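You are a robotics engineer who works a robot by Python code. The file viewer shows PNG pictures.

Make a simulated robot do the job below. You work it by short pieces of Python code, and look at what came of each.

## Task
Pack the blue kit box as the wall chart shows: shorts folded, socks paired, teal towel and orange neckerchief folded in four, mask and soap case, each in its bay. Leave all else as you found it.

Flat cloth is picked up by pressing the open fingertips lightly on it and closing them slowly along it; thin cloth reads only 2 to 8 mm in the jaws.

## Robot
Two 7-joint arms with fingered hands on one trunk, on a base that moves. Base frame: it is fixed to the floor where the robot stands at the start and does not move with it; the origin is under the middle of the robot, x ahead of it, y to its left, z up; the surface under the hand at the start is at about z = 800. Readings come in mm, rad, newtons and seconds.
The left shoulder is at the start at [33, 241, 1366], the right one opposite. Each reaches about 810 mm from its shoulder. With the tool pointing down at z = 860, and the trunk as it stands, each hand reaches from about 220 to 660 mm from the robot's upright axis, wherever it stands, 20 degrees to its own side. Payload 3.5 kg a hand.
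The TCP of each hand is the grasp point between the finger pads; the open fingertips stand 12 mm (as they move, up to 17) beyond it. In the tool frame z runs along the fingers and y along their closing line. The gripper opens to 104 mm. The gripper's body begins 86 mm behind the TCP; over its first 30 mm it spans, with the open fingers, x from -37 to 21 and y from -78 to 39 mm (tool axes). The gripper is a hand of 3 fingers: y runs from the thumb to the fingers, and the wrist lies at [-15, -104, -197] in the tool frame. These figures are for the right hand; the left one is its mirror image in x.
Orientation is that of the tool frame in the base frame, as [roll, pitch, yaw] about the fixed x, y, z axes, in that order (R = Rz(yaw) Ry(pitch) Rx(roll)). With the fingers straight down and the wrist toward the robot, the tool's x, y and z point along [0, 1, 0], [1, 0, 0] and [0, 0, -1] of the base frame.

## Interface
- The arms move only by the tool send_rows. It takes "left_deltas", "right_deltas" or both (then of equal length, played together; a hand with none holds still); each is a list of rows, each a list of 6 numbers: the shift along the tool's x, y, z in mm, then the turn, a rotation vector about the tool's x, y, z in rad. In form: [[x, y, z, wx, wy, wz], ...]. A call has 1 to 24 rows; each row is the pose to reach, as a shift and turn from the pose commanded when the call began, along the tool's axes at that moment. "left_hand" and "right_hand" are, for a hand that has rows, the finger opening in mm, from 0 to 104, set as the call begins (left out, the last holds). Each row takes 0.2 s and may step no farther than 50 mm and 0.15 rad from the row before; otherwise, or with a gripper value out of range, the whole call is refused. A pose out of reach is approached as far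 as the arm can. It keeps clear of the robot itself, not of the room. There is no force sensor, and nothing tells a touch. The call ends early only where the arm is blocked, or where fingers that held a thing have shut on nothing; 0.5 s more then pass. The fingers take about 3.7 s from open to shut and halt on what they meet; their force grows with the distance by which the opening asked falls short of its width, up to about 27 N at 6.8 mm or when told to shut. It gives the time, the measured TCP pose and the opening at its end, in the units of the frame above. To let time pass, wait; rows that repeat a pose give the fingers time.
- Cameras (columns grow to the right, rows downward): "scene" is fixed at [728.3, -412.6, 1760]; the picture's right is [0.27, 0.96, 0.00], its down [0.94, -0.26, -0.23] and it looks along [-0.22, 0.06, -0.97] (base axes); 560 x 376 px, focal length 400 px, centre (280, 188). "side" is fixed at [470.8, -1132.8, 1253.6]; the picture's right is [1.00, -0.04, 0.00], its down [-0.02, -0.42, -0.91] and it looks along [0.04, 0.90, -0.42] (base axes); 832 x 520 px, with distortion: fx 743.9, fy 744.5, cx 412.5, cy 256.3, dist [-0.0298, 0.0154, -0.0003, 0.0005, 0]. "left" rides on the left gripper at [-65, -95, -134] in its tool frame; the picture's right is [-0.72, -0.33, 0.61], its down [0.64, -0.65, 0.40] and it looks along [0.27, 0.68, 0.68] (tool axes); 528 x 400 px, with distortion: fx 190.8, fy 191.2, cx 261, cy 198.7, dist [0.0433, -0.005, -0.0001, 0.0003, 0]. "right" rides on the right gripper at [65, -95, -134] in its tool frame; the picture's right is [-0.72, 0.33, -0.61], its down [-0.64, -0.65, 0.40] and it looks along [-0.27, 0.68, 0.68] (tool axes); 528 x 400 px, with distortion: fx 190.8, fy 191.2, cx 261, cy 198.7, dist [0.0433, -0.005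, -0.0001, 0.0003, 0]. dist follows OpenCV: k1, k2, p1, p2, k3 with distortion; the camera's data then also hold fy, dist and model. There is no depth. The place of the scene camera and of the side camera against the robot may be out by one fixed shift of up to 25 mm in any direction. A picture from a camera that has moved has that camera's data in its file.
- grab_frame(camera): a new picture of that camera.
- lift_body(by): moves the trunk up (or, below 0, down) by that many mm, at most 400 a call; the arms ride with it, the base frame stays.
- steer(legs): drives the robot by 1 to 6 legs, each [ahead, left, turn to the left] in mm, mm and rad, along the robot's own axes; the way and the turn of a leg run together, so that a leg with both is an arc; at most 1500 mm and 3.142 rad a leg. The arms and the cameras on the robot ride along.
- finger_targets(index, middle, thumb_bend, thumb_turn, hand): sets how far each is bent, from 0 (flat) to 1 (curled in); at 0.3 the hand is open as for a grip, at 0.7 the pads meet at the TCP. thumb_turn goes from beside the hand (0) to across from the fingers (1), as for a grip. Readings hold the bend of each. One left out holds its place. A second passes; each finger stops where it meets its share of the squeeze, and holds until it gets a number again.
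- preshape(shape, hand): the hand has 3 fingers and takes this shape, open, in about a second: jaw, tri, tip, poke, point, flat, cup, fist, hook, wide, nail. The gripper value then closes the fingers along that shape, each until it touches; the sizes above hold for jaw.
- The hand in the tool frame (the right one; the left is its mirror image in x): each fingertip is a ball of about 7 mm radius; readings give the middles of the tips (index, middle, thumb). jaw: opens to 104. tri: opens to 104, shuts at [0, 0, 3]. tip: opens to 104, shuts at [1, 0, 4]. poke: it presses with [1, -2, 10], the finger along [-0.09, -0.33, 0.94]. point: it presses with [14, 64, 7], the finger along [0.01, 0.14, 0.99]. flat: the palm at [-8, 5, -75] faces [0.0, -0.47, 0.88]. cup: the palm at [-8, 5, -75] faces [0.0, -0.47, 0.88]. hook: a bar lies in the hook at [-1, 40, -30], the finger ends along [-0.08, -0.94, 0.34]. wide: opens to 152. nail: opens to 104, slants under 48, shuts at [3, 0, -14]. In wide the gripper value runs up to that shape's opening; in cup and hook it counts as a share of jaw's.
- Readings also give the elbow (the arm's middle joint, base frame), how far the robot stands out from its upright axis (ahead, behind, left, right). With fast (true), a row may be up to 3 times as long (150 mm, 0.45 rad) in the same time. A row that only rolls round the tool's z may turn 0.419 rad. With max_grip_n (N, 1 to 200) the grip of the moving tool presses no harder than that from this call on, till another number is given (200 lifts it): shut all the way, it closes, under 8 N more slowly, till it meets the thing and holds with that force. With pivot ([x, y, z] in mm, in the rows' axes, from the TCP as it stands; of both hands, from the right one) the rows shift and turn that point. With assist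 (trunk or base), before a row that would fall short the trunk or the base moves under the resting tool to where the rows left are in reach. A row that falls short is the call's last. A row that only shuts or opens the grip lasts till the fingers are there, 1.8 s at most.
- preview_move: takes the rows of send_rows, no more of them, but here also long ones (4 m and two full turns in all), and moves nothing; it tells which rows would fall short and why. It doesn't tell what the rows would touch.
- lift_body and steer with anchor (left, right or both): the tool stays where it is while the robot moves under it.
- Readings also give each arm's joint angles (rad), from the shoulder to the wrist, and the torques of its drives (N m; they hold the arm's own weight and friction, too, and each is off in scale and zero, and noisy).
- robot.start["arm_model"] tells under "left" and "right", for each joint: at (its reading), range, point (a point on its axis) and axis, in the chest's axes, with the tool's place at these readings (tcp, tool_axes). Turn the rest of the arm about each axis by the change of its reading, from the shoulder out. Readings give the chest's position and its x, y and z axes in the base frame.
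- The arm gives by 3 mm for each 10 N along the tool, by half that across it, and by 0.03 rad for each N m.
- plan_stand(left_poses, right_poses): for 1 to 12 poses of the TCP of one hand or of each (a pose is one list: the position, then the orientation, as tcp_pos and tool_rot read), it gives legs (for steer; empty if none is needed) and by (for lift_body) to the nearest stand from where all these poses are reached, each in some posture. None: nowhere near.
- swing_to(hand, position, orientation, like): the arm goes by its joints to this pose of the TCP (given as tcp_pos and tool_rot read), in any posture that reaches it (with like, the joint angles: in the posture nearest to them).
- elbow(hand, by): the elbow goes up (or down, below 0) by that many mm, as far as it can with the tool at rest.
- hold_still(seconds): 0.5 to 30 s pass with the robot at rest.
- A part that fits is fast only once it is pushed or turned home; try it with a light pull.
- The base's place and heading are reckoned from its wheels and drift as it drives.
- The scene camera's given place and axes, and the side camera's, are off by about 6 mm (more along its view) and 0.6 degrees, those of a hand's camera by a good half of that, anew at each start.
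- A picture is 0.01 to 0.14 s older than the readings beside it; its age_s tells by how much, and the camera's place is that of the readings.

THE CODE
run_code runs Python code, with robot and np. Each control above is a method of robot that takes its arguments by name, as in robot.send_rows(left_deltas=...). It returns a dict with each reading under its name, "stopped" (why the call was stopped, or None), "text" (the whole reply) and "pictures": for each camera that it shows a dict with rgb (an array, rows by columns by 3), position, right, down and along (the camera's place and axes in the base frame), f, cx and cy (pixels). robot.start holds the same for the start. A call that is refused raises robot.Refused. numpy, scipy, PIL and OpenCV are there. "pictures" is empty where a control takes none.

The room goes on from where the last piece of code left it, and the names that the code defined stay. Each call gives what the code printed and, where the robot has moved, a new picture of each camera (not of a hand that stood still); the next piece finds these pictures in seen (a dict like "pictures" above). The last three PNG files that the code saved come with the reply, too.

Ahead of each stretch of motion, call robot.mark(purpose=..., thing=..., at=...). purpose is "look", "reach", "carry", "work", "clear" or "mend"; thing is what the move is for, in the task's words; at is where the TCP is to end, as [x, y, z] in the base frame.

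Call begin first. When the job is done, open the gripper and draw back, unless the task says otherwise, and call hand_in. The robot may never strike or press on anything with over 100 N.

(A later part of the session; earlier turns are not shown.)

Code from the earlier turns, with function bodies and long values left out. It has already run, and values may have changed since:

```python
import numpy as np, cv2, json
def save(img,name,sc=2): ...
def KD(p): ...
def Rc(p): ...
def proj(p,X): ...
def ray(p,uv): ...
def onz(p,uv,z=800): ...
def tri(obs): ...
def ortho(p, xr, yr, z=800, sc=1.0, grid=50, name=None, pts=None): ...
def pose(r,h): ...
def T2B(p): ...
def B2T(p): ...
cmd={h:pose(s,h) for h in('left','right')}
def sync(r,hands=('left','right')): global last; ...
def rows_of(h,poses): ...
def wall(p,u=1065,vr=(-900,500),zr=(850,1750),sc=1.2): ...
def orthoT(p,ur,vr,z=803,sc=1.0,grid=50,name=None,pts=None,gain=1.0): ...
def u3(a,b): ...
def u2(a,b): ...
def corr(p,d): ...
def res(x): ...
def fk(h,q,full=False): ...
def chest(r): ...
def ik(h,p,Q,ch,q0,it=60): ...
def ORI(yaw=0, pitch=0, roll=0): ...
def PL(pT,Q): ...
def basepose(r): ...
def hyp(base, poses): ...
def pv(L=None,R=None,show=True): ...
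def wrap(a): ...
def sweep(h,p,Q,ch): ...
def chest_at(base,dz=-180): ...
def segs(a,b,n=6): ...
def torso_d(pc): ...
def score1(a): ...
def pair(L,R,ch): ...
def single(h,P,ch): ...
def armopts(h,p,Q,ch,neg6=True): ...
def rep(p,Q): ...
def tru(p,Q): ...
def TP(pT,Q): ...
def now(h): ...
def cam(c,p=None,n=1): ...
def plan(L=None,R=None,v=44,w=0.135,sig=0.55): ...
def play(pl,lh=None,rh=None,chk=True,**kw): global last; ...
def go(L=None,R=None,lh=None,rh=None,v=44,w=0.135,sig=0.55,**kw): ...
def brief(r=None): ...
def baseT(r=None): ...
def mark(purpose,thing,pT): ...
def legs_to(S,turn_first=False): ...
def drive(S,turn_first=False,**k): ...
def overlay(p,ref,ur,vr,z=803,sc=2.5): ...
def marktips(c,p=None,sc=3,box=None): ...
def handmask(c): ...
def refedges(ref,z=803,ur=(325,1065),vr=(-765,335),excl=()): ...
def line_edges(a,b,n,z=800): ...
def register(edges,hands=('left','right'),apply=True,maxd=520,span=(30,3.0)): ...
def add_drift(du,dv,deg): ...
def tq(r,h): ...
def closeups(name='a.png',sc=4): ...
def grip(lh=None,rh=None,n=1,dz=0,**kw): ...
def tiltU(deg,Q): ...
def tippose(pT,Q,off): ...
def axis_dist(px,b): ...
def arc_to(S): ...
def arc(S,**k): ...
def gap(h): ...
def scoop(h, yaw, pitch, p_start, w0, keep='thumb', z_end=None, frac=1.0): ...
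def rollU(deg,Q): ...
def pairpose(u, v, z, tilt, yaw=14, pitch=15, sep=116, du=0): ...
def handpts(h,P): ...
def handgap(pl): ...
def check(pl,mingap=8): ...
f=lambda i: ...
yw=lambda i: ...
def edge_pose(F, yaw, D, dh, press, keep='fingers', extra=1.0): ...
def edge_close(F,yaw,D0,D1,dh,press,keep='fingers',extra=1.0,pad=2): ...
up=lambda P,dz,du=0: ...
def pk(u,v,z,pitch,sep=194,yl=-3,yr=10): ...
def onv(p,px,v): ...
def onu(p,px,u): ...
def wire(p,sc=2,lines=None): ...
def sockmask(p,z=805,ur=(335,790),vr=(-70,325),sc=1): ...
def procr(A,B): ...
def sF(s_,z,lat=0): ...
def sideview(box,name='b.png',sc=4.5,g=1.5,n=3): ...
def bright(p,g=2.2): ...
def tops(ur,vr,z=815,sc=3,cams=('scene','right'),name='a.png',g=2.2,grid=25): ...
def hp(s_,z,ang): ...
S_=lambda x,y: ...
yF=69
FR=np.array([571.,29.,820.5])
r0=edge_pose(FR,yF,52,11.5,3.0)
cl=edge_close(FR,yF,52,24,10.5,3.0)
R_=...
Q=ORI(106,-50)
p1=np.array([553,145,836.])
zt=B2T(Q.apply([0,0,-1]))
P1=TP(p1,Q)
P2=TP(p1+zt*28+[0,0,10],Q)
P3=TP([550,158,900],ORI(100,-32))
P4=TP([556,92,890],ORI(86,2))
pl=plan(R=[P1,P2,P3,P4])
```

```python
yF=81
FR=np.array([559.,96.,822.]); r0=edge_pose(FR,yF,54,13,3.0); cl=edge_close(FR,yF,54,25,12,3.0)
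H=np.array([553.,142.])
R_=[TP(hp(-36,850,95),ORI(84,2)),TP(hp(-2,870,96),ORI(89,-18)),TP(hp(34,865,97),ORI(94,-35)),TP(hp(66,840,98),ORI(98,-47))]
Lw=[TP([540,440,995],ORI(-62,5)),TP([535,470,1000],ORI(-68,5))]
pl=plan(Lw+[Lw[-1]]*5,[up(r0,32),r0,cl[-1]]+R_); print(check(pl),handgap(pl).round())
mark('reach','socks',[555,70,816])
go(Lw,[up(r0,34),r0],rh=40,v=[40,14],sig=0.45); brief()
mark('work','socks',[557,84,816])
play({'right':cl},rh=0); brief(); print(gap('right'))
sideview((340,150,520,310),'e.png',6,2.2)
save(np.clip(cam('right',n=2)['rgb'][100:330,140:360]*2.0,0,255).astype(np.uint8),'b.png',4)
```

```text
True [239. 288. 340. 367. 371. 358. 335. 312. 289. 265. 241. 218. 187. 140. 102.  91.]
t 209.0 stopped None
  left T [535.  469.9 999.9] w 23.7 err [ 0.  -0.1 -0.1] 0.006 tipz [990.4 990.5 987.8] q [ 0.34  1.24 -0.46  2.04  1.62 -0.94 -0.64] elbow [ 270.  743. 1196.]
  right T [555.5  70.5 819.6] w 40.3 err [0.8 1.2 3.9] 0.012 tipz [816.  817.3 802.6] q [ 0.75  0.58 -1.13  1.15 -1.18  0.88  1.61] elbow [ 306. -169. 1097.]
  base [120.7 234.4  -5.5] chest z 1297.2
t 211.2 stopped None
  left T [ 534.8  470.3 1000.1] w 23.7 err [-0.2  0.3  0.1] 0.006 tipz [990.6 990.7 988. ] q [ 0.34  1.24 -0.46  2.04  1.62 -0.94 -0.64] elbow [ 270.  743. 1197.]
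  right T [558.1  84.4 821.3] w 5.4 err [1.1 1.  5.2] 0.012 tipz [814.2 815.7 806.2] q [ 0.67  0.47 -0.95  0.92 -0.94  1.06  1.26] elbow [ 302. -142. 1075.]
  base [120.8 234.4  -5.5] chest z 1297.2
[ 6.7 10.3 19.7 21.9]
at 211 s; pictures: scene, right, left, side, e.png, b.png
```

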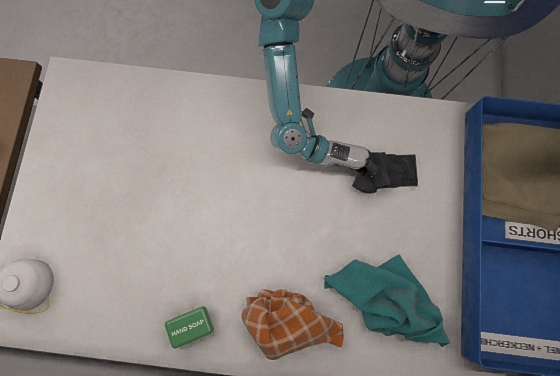

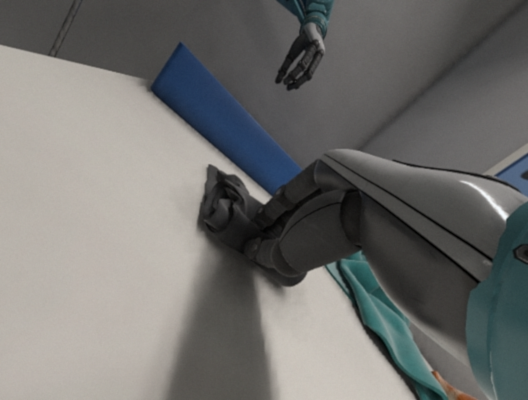

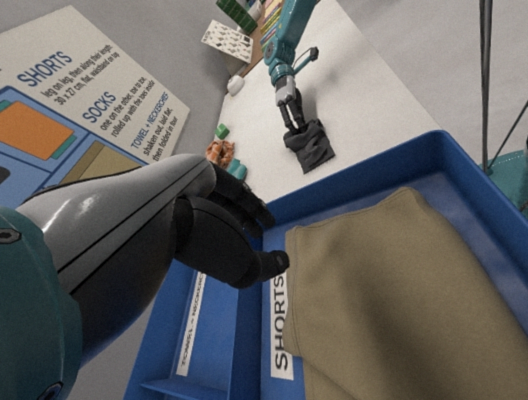

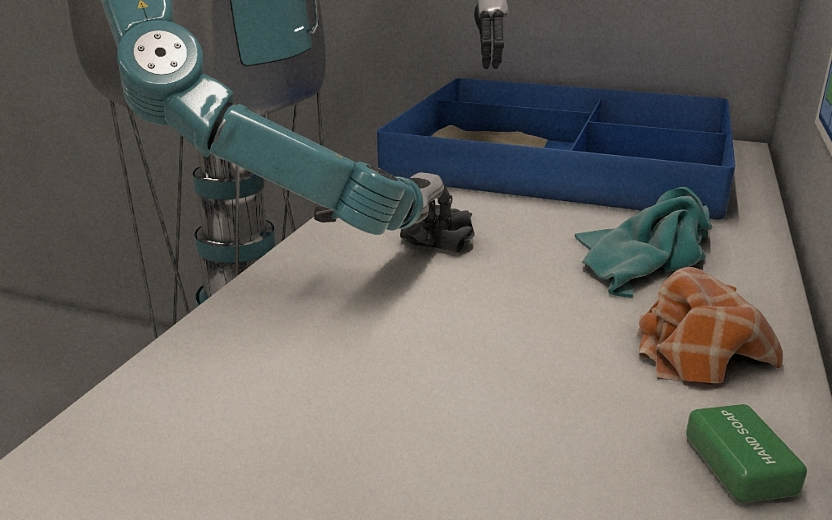

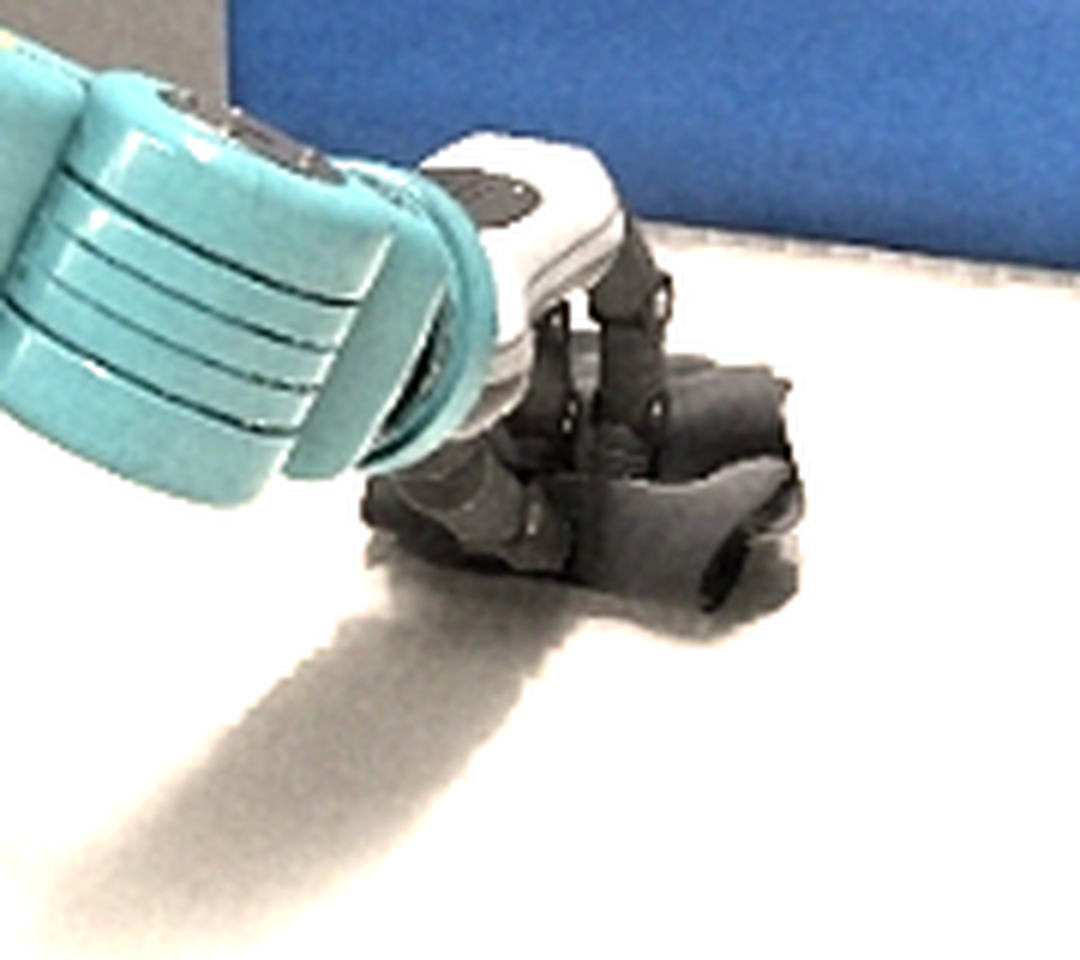

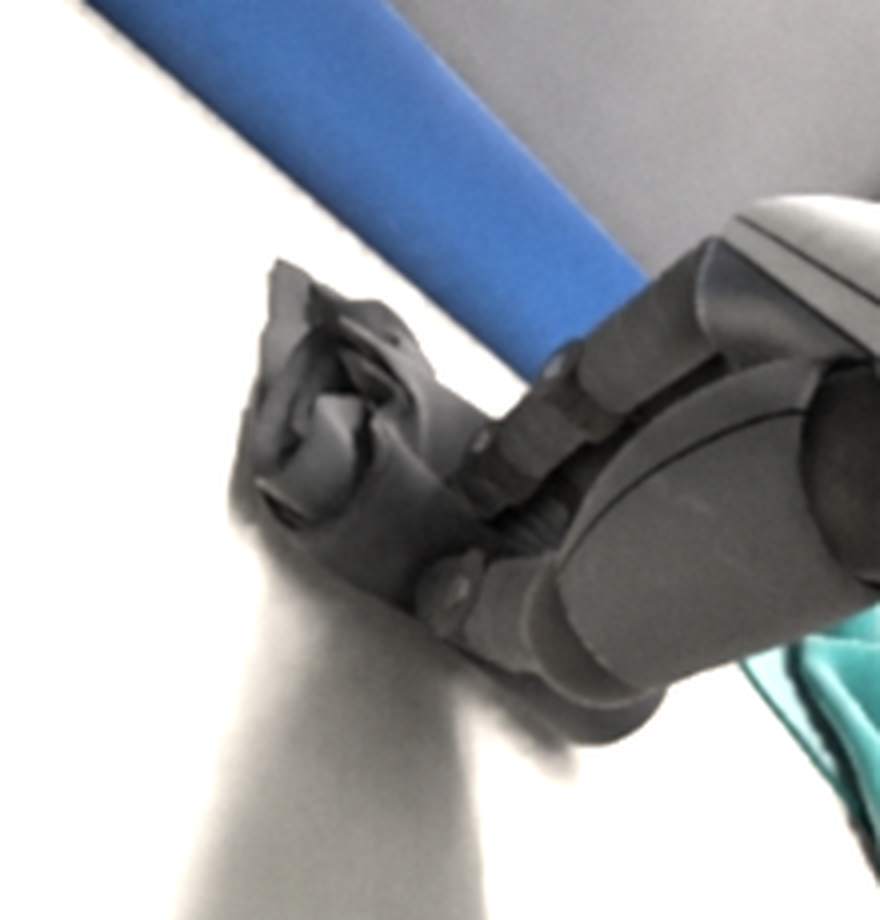

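```python
H=np.array([553.,143.])
R_=[TP(hp(-36,848,95),ORI(84,2)),TP(hp(-2,868,96),ORI(89,-18)),TP(hp(34,863,97),ORI(94,-35)),TP(hp(68,838,98),ORI(98,-47))]
pl=plan(R=R_,v=[18,32,36,20],w=0.125,sig=0.45); print(handgap(pl).round(),check(pl))
mark('work','socks',hp(68,838,98))
play(pl); brief(); print(gap('right'))
sideview((340,150,520,310),'e.png',6,2.2)
save(np.hstack([np.clip(cam('right',n=3)['rgb'][110:340,150:330]*2.0,0,255),np.clip(cam('left',n=3)['rgb'][20:250,230:410]*2.0,0,255)]).astype(np.uint8),'b.png',4)
tops((440,720),(-20,350),z=812,sc=2.0,cams=('scene','right'),name='d.png')
```

```text
[369. 350. 330. 310. 289. 267. 246. 225. 204. 166. 130.  99.  88.] True
t 214.3 stopped None
  left T [535.4 469.8 999.8] w 23.7 err [ 0.4 -0.2 -0.2] 0.004 tipz [990.3 990.4 987.8] q [ 0.34  1.24 -0.46  2.04  1.62 -0.94 -0.64] elbow [ 271.  743. 1196.]
  right T [544.  210.6 837.6] w 0.0 err [ 0.5  0.3 -0.4] 0.004 tipz [825.5 826.1 838.8] q [ 1.11 -0.27 -1.69  0.76 -2.06  1.38  2.49] elbow [ 394.   75. 1150.]
  base [120.7 234.4  -5.5] chest z 1296.4
[ 4.   7.7 17.  18.5]
at 215 s; pictures: scene, right, side, e.png, b.png, d.png
```

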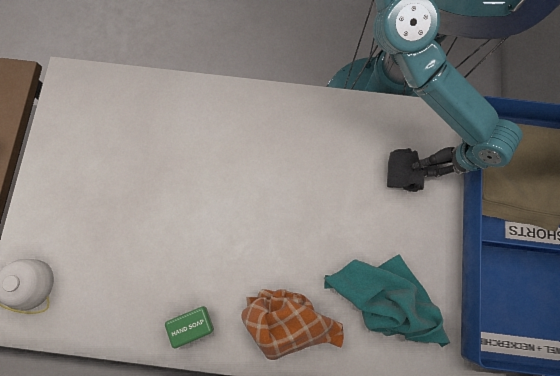

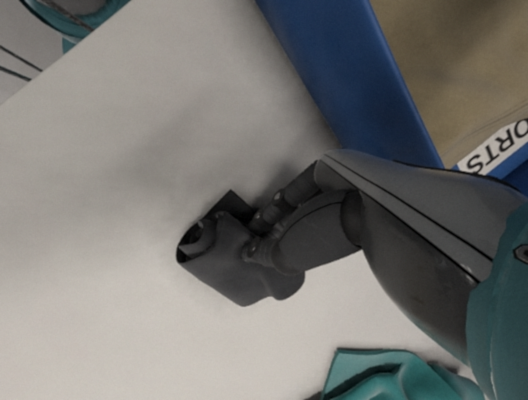

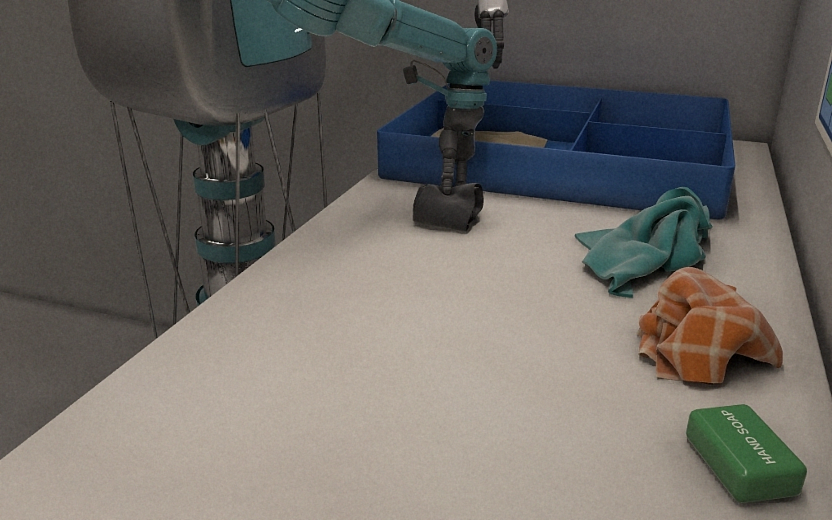

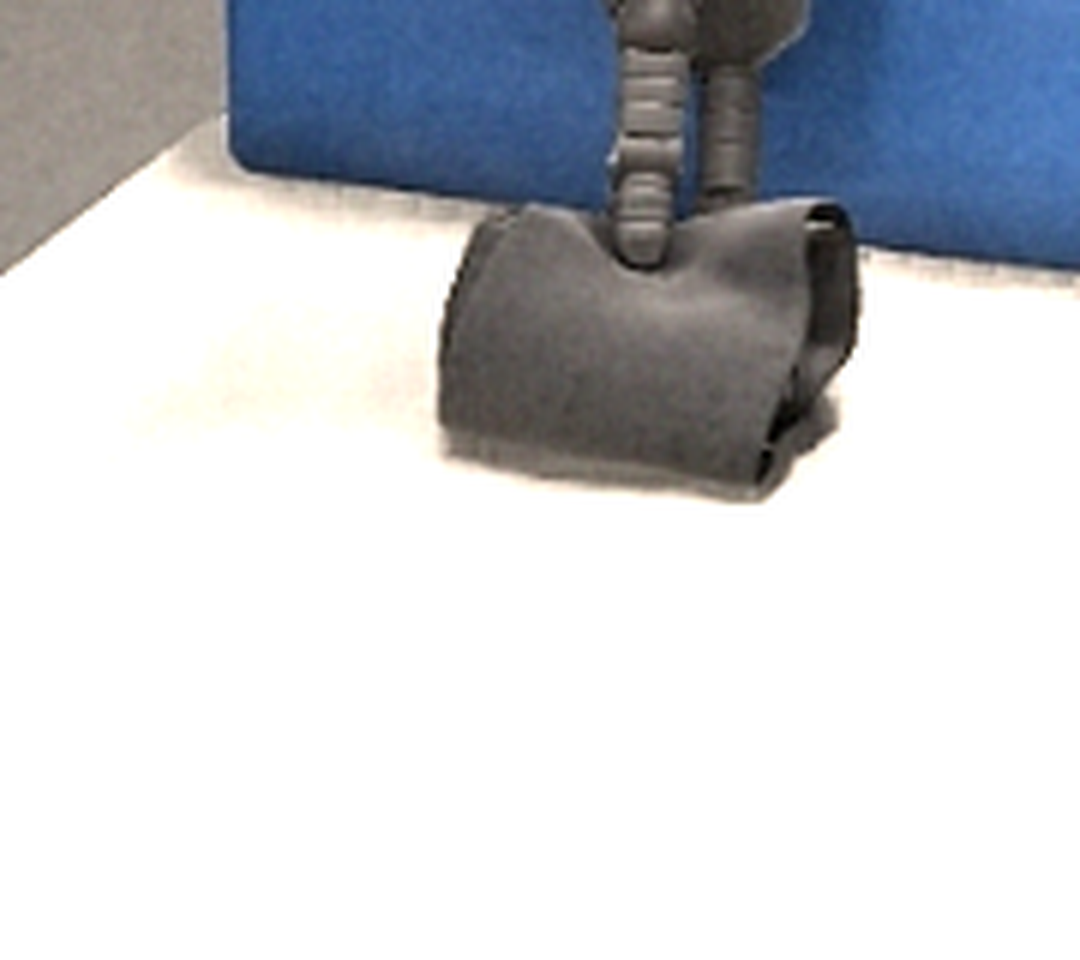

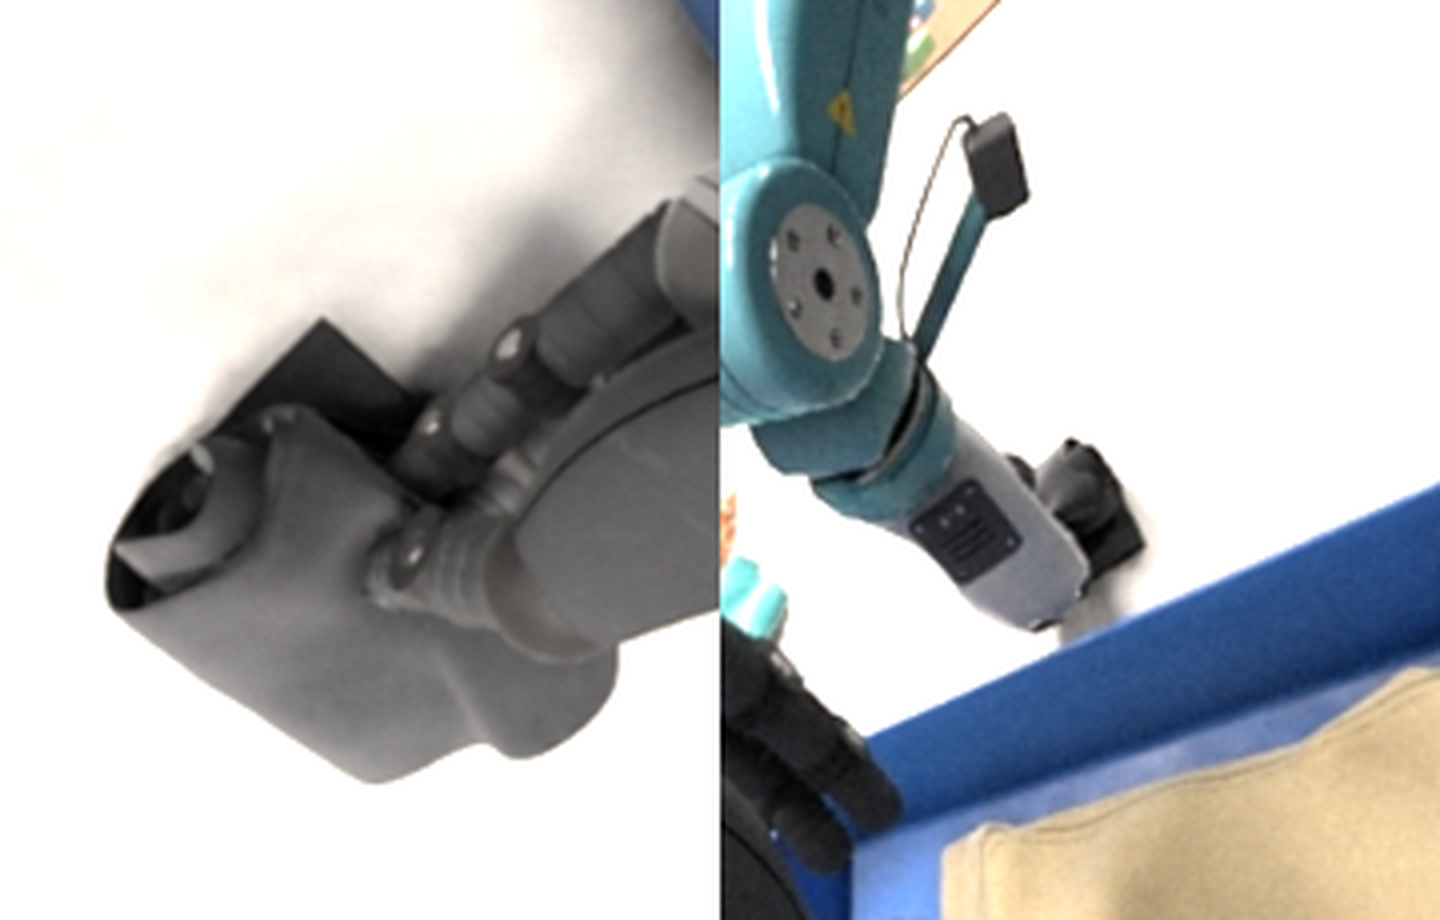

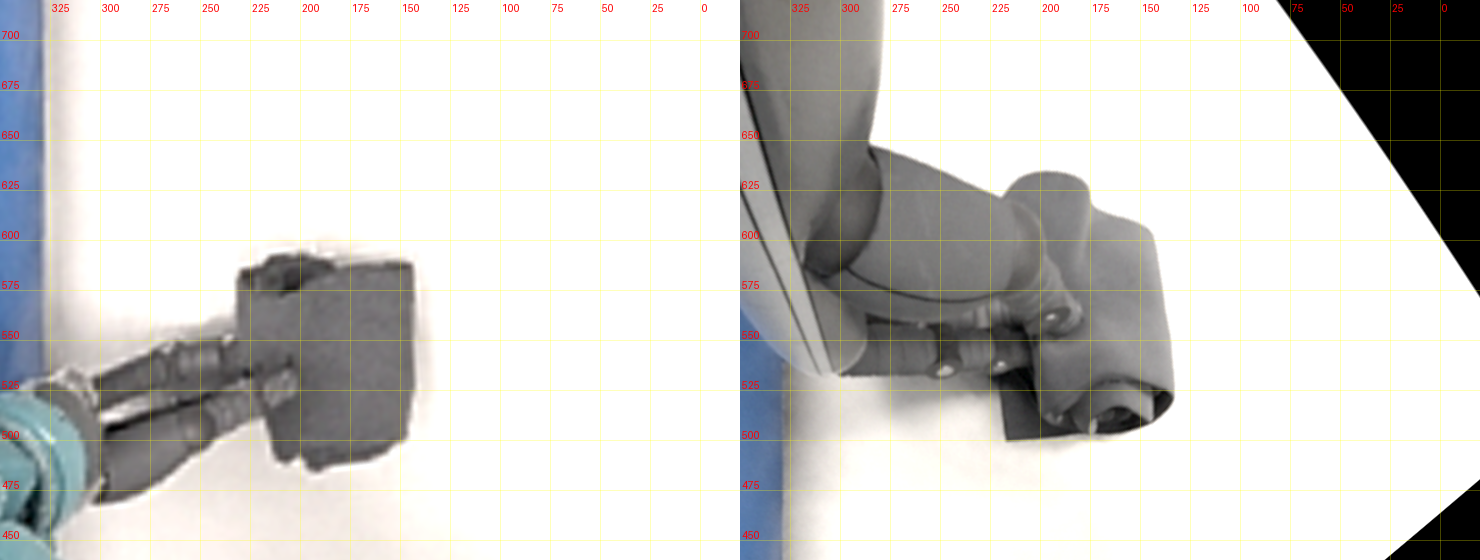

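```python
Q=ORI(98,-47); p1=np.array([543,216,836.])
zt=B2T(Q.apply([0,0,-1]))
P1=TP(p1,Q); P2=TP(p1+zt*22+[0,0,16],Q); P3=TP([541,222,905],ORI(94,-32)); P4=TP([555,110,945],ORI(72,-5)); P5=TP([570,10,955],ORI(45,3)); P6=TP([575,-50,955],ORI(25,5))
L0=cmd['left']
Ls=[L0,L0,TP([538,420,990],ORI(-74,4)),TP([542,290,950],ORI(-82,2)),TP([545,195,915],ORI(-88,1))]
pl=plan([L0]+Ls,[P1,P2,P3,P4,P5,P6]); print(check(pl),handgap(pl).round())
mark('work','socks',p1)
go(R=[P1],v=14)
grip(rh=21,n=2)
mark('clear','socks',[575,-50,955])
go(R=[P2,P3],v=[16,30])
mark('reach','socks',[545,195,915])
go(Ls[2:],[P4,P5,P6],lh=104,rh=30)
brief()
tops((440,720),(-20,350),z=820,sc=2.0,cams=('scene','left'),name='d.png')
sideview((340,150,520,310),'e.png',6,2.2)
save(np.hstack([np.clip(cam('left',n=3)['rgb'][120:350,190:400]*2.0,0,255),np.clip(cam('right',n=3)['rgb'][0:230,60:270]*2.0,0,255)]).astype(np.uint8),'b.png',3.5)
```

```text
True [ 80.  74. 101. 135. 149. 162. 180. 195. 196. 191. 186. 179. 170. 162. 159.]
t 222.0 stopped None
  left T [544.9 194.8 915.1] w 97.0 err [-0.1 -0.2  0.1] 0.003 tipz [905.8 905.2 906.6] q [ 0.76  0.35 -0.96  1.61  1.09 -1.17 -0.55] elbow [ 394.  530. 1082.]
  right T [574.8 -50.2 955.3] w 28.5 err [-0.2 -0.2  0.3] 0.005 tipz [945.3 946.6 943.8] q [ 0.3   0.57 -0.21  1.93 -2.39  1.26  3.01] elbow [ 214. -175. 1052.]
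  base [120.7 234.4  -5.5] chest z 1297.0
at 230 s; pictures: scene, right, left, side, d.png, e.png, b.png
```

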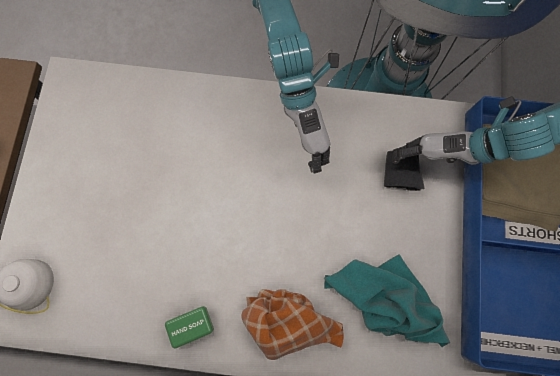

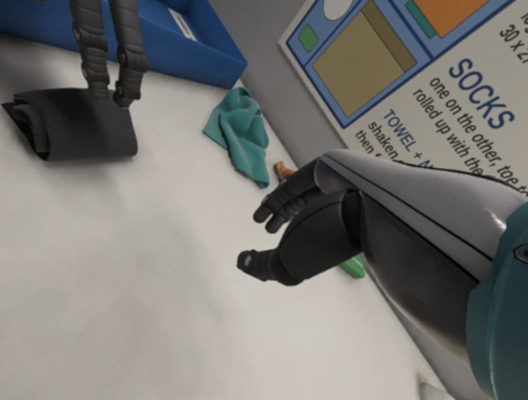

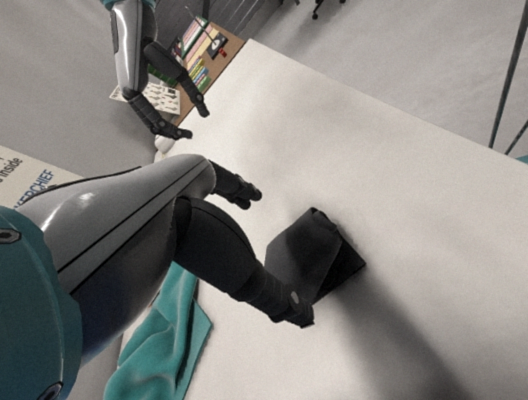

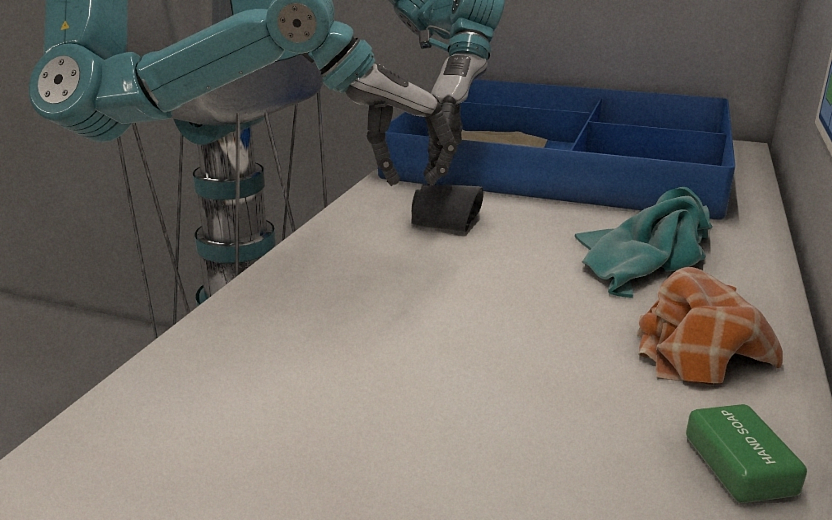

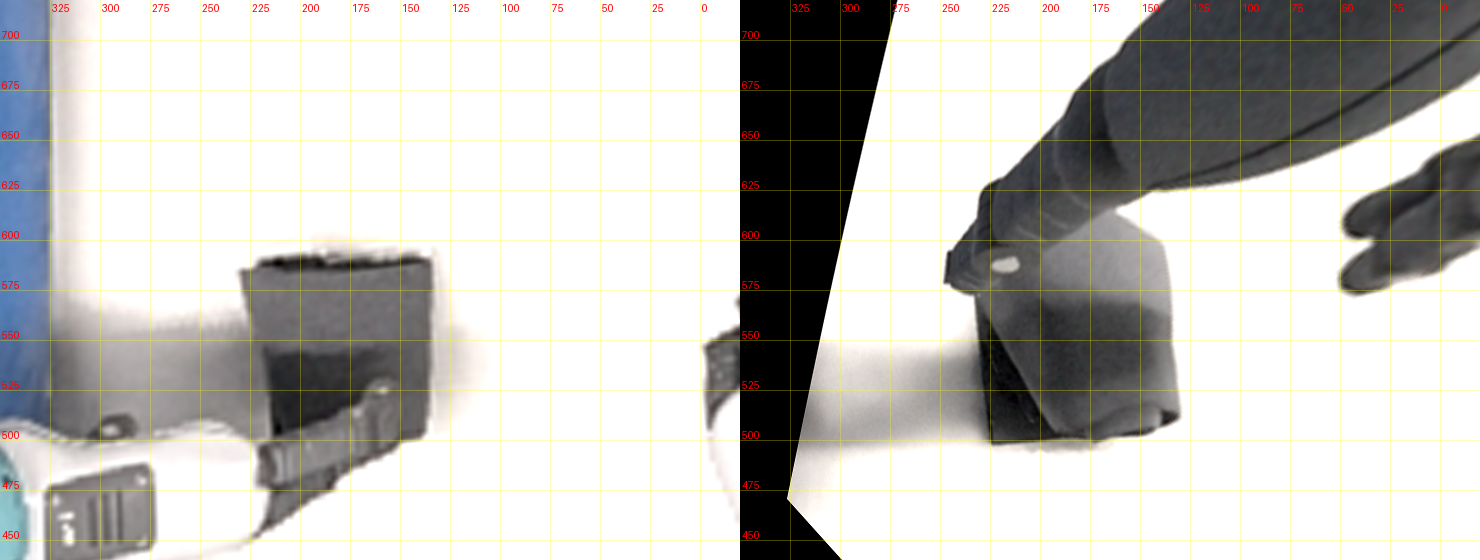

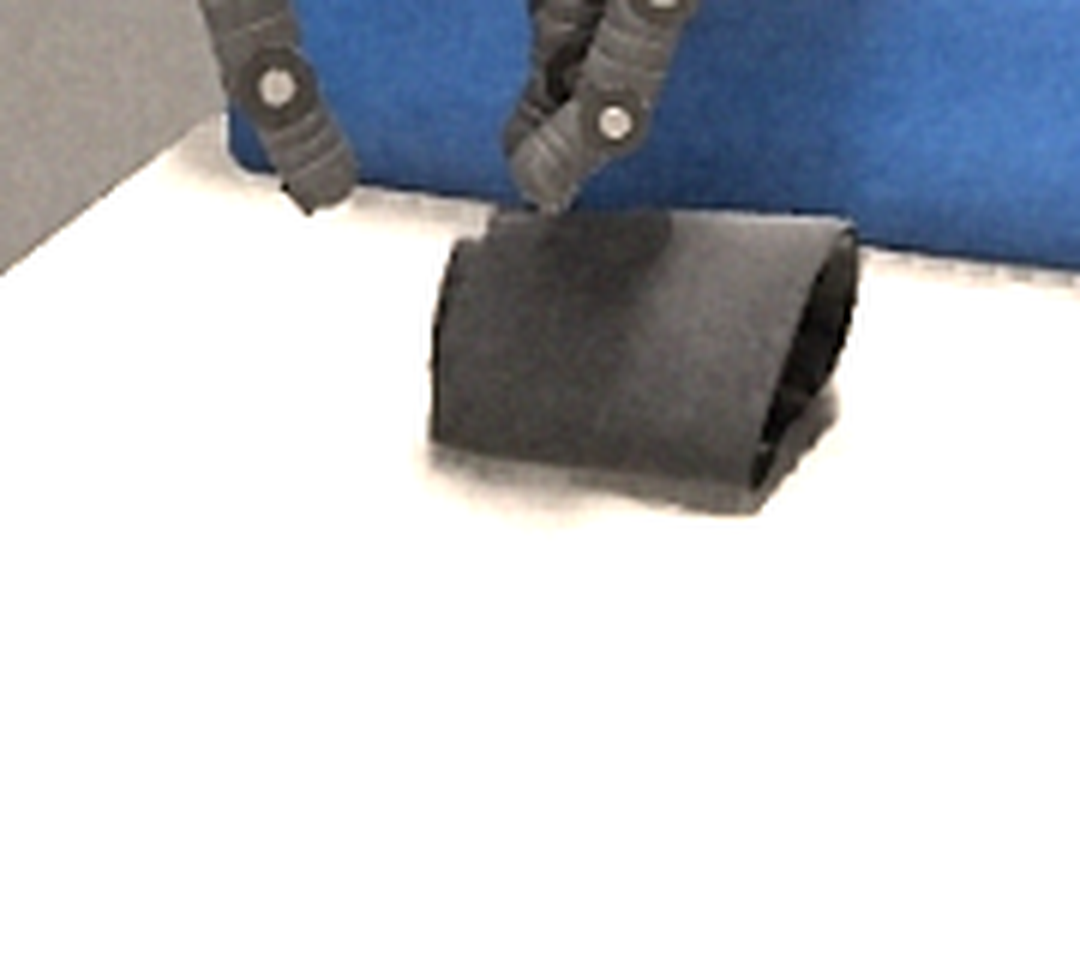

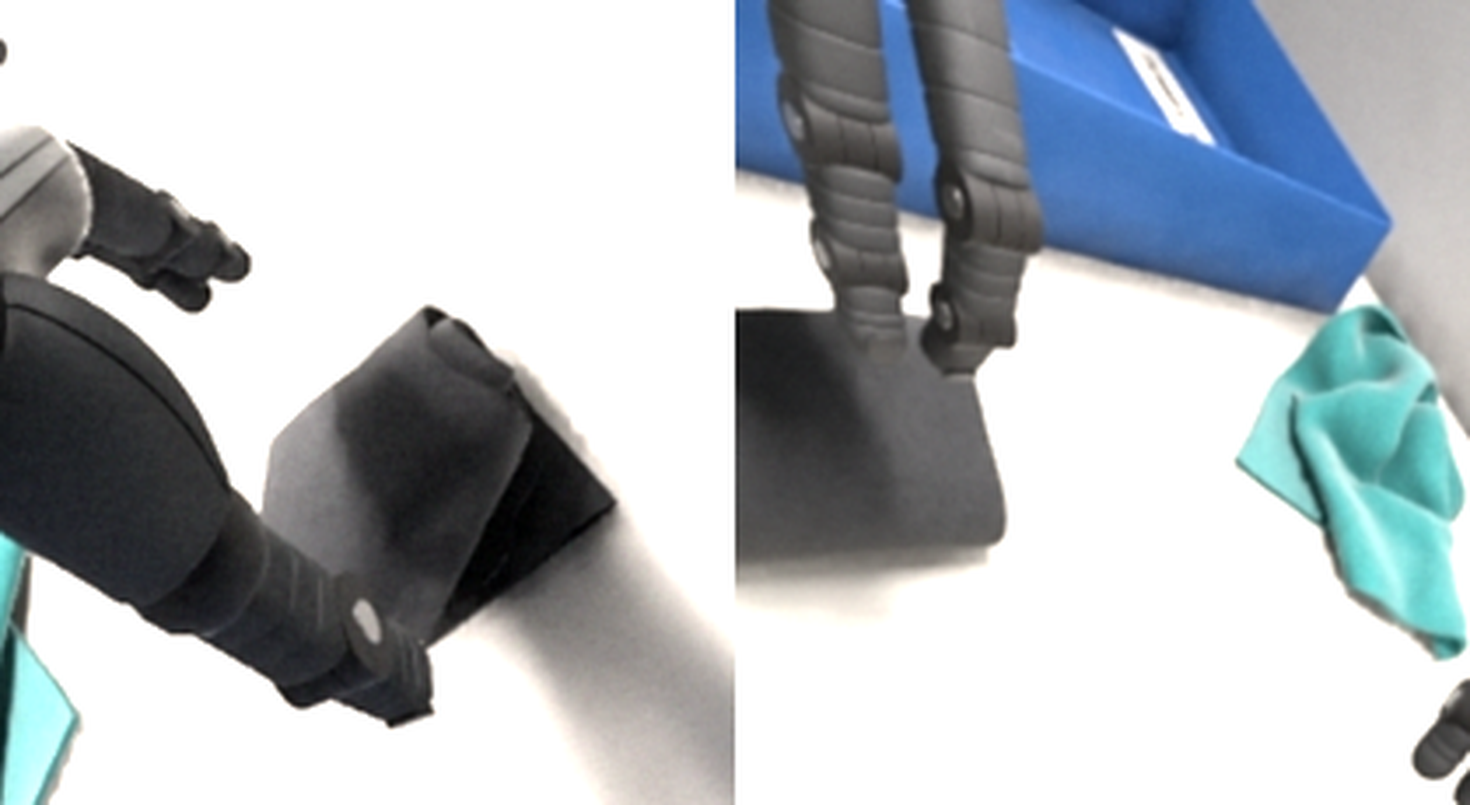

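```python
Qg=ORI(-88,-3)
mark('reach','socks',[545,180,815])
go(L=[TP([545,181,868],Qg),TP([545,180,815],Qg)],lh=104,v=[30,20],sig=0.45); brief()
mark('work','socks',[545,180,815])
grip(lh=44,n=9); brief(); print(gap('left'))
sideview((340,150,520,310),'e.png',6,2.2)
save(np.hstack([np.clip(cam('left',n=3)['rgb'][120:350,190:400]*2.0,0,255),np.clip(cam('right',n=3)['rgb'][0:230,0:210]*2.0,0,255)]).astype(np.uint8),'b.png',3.5)
```

```text
t 232.2 stopped None
  left T [545.2 179.7 815.1] w 97.0 err [ 0.2 -0.3  0.1] 0.002 tipz [801.8 800.7 810.7] q [ 0.7   0.21 -1.04  1.27  1.02 -1.01 -0.71] elbow [ 382.  488. 1063.]
  right T [574.9 -49.9 955.4] w 28.5 err [-0.1  0.1  0.4] 0.004 tipz [945.4 946.7 943.9] q [ 0.3   0.57 -0.21  1.93 -2.39  1.26  3.01] elbow [ 214. -175. 1052.]
  base [120.7 234.4  -5.5] chest z 1297.0
t 235.7 stopped None
  left T [545.3 179.9 815.4] w 21.4 err [ 0.3 -0.1  0.4] 0.002 tipz [803.6 803.6 806.6] q [ 0.7   0.21 -1.04  1.27  1.02 -1.01 -0.71] elbow [ 382.  489. 1063.]
  right T [574.9 -49.8 955.4] w 28.5 err [-0.1  0.2  0.4] 0.004 tipz [945.4 946.7 943.9] q [ 0.3   0.57 -0.21  1.93 -2.39  1.26  3.01] elbow [ 214. -175. 1052.]
  base [120.7 234.4  -5.5] chest z 1297.0
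[21.9 23.5 35.3 36. ]
at 236 s; pictures: scene, left, side, e.png, b.png
```

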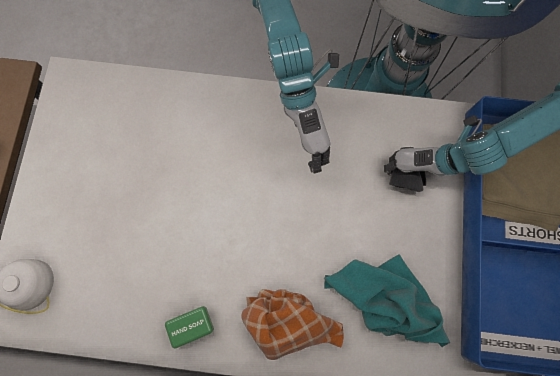

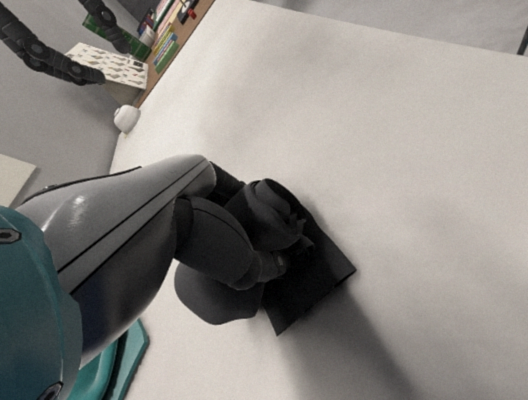

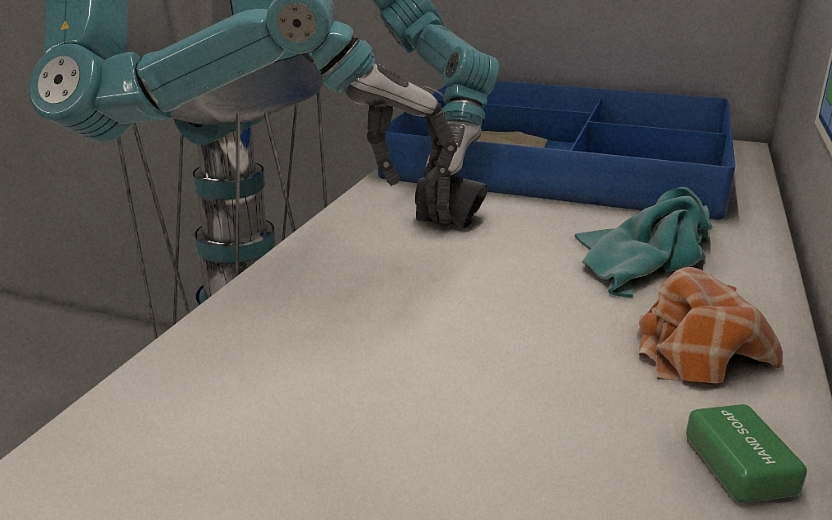

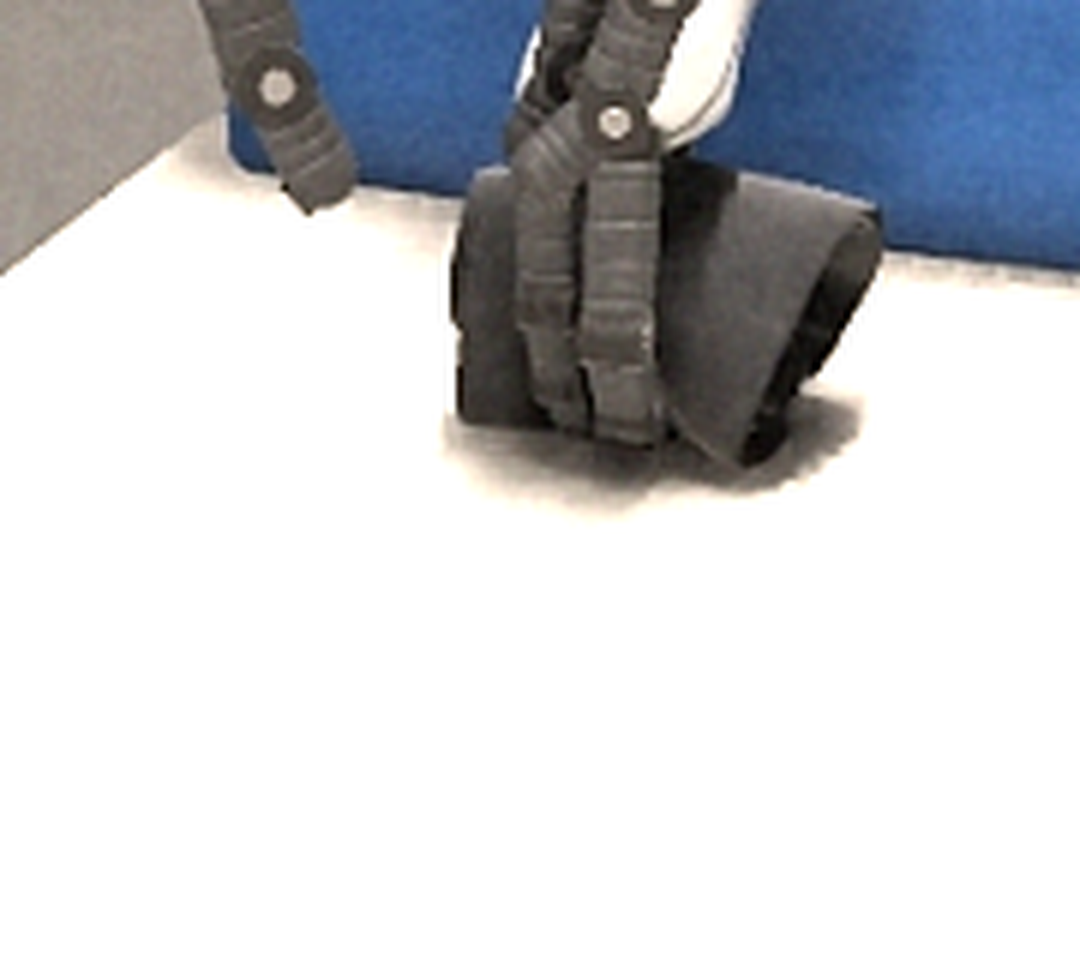

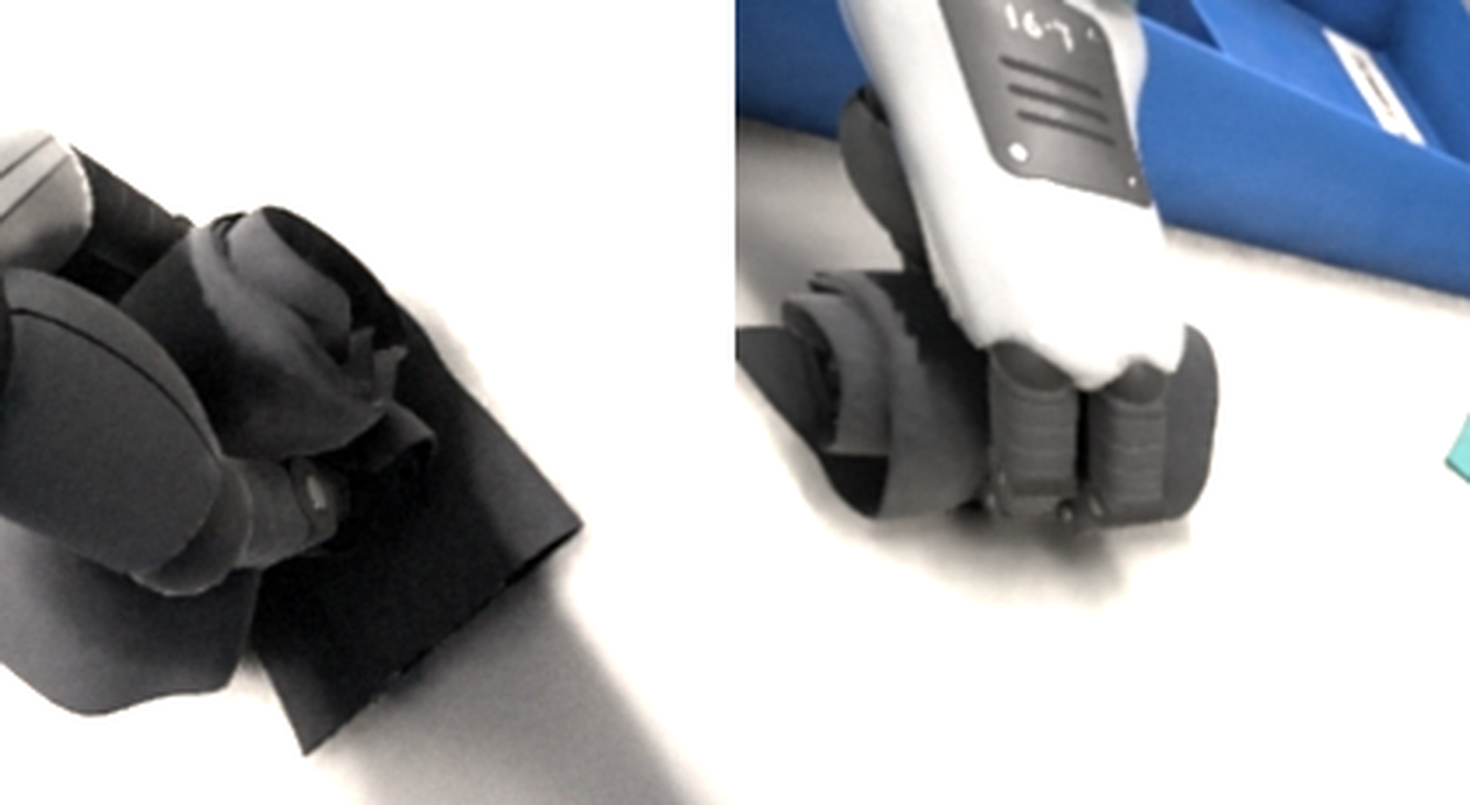

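```python
p=cam('scene',n=6)
orthoT(bright(p,1.7),(700,1040),(-190,350),812,2.6,50).save('a.png')
sideview((560,170,800,400),'e.png',5.5,1.6,n=5)
save(np.clip(cam('right',n=4)['rgb'][70:210,180:320]*1.6,0,255).astype(np.uint8),'b.png',7)
S=tuple(baseT())
for dz,P in[(-70,TP([835,705,965],ORI(8,12))),(-70,TP([800,690,965],ORI(8,12))),(-190,TP([835,705,825],ORI(8,15))),(-190,TP([850,705,825],ORI(8,20)))]:
    print(dz,single('left',P,chest_at(S,dz)))
```

```text
-70 (30, array([ 1.  ,  0.43,  0.37,  0.62,  0.28, -0.81, -0.45]))
-70 (139, array([ 0.72,  0.64, -0.08,  1.03,  0.58, -0.87, -0.03]))
-190 (91, array([ 0.86,  0.42,  0.39,  0.88,  0.38, -0.83, -0.43]))
-190 (75, array([ 0.86,  0.42,  0.37,  0.82,  0.45, -0.7 , -0.49]))
at 236 s; pictures: a.png, e.png, b.png
```

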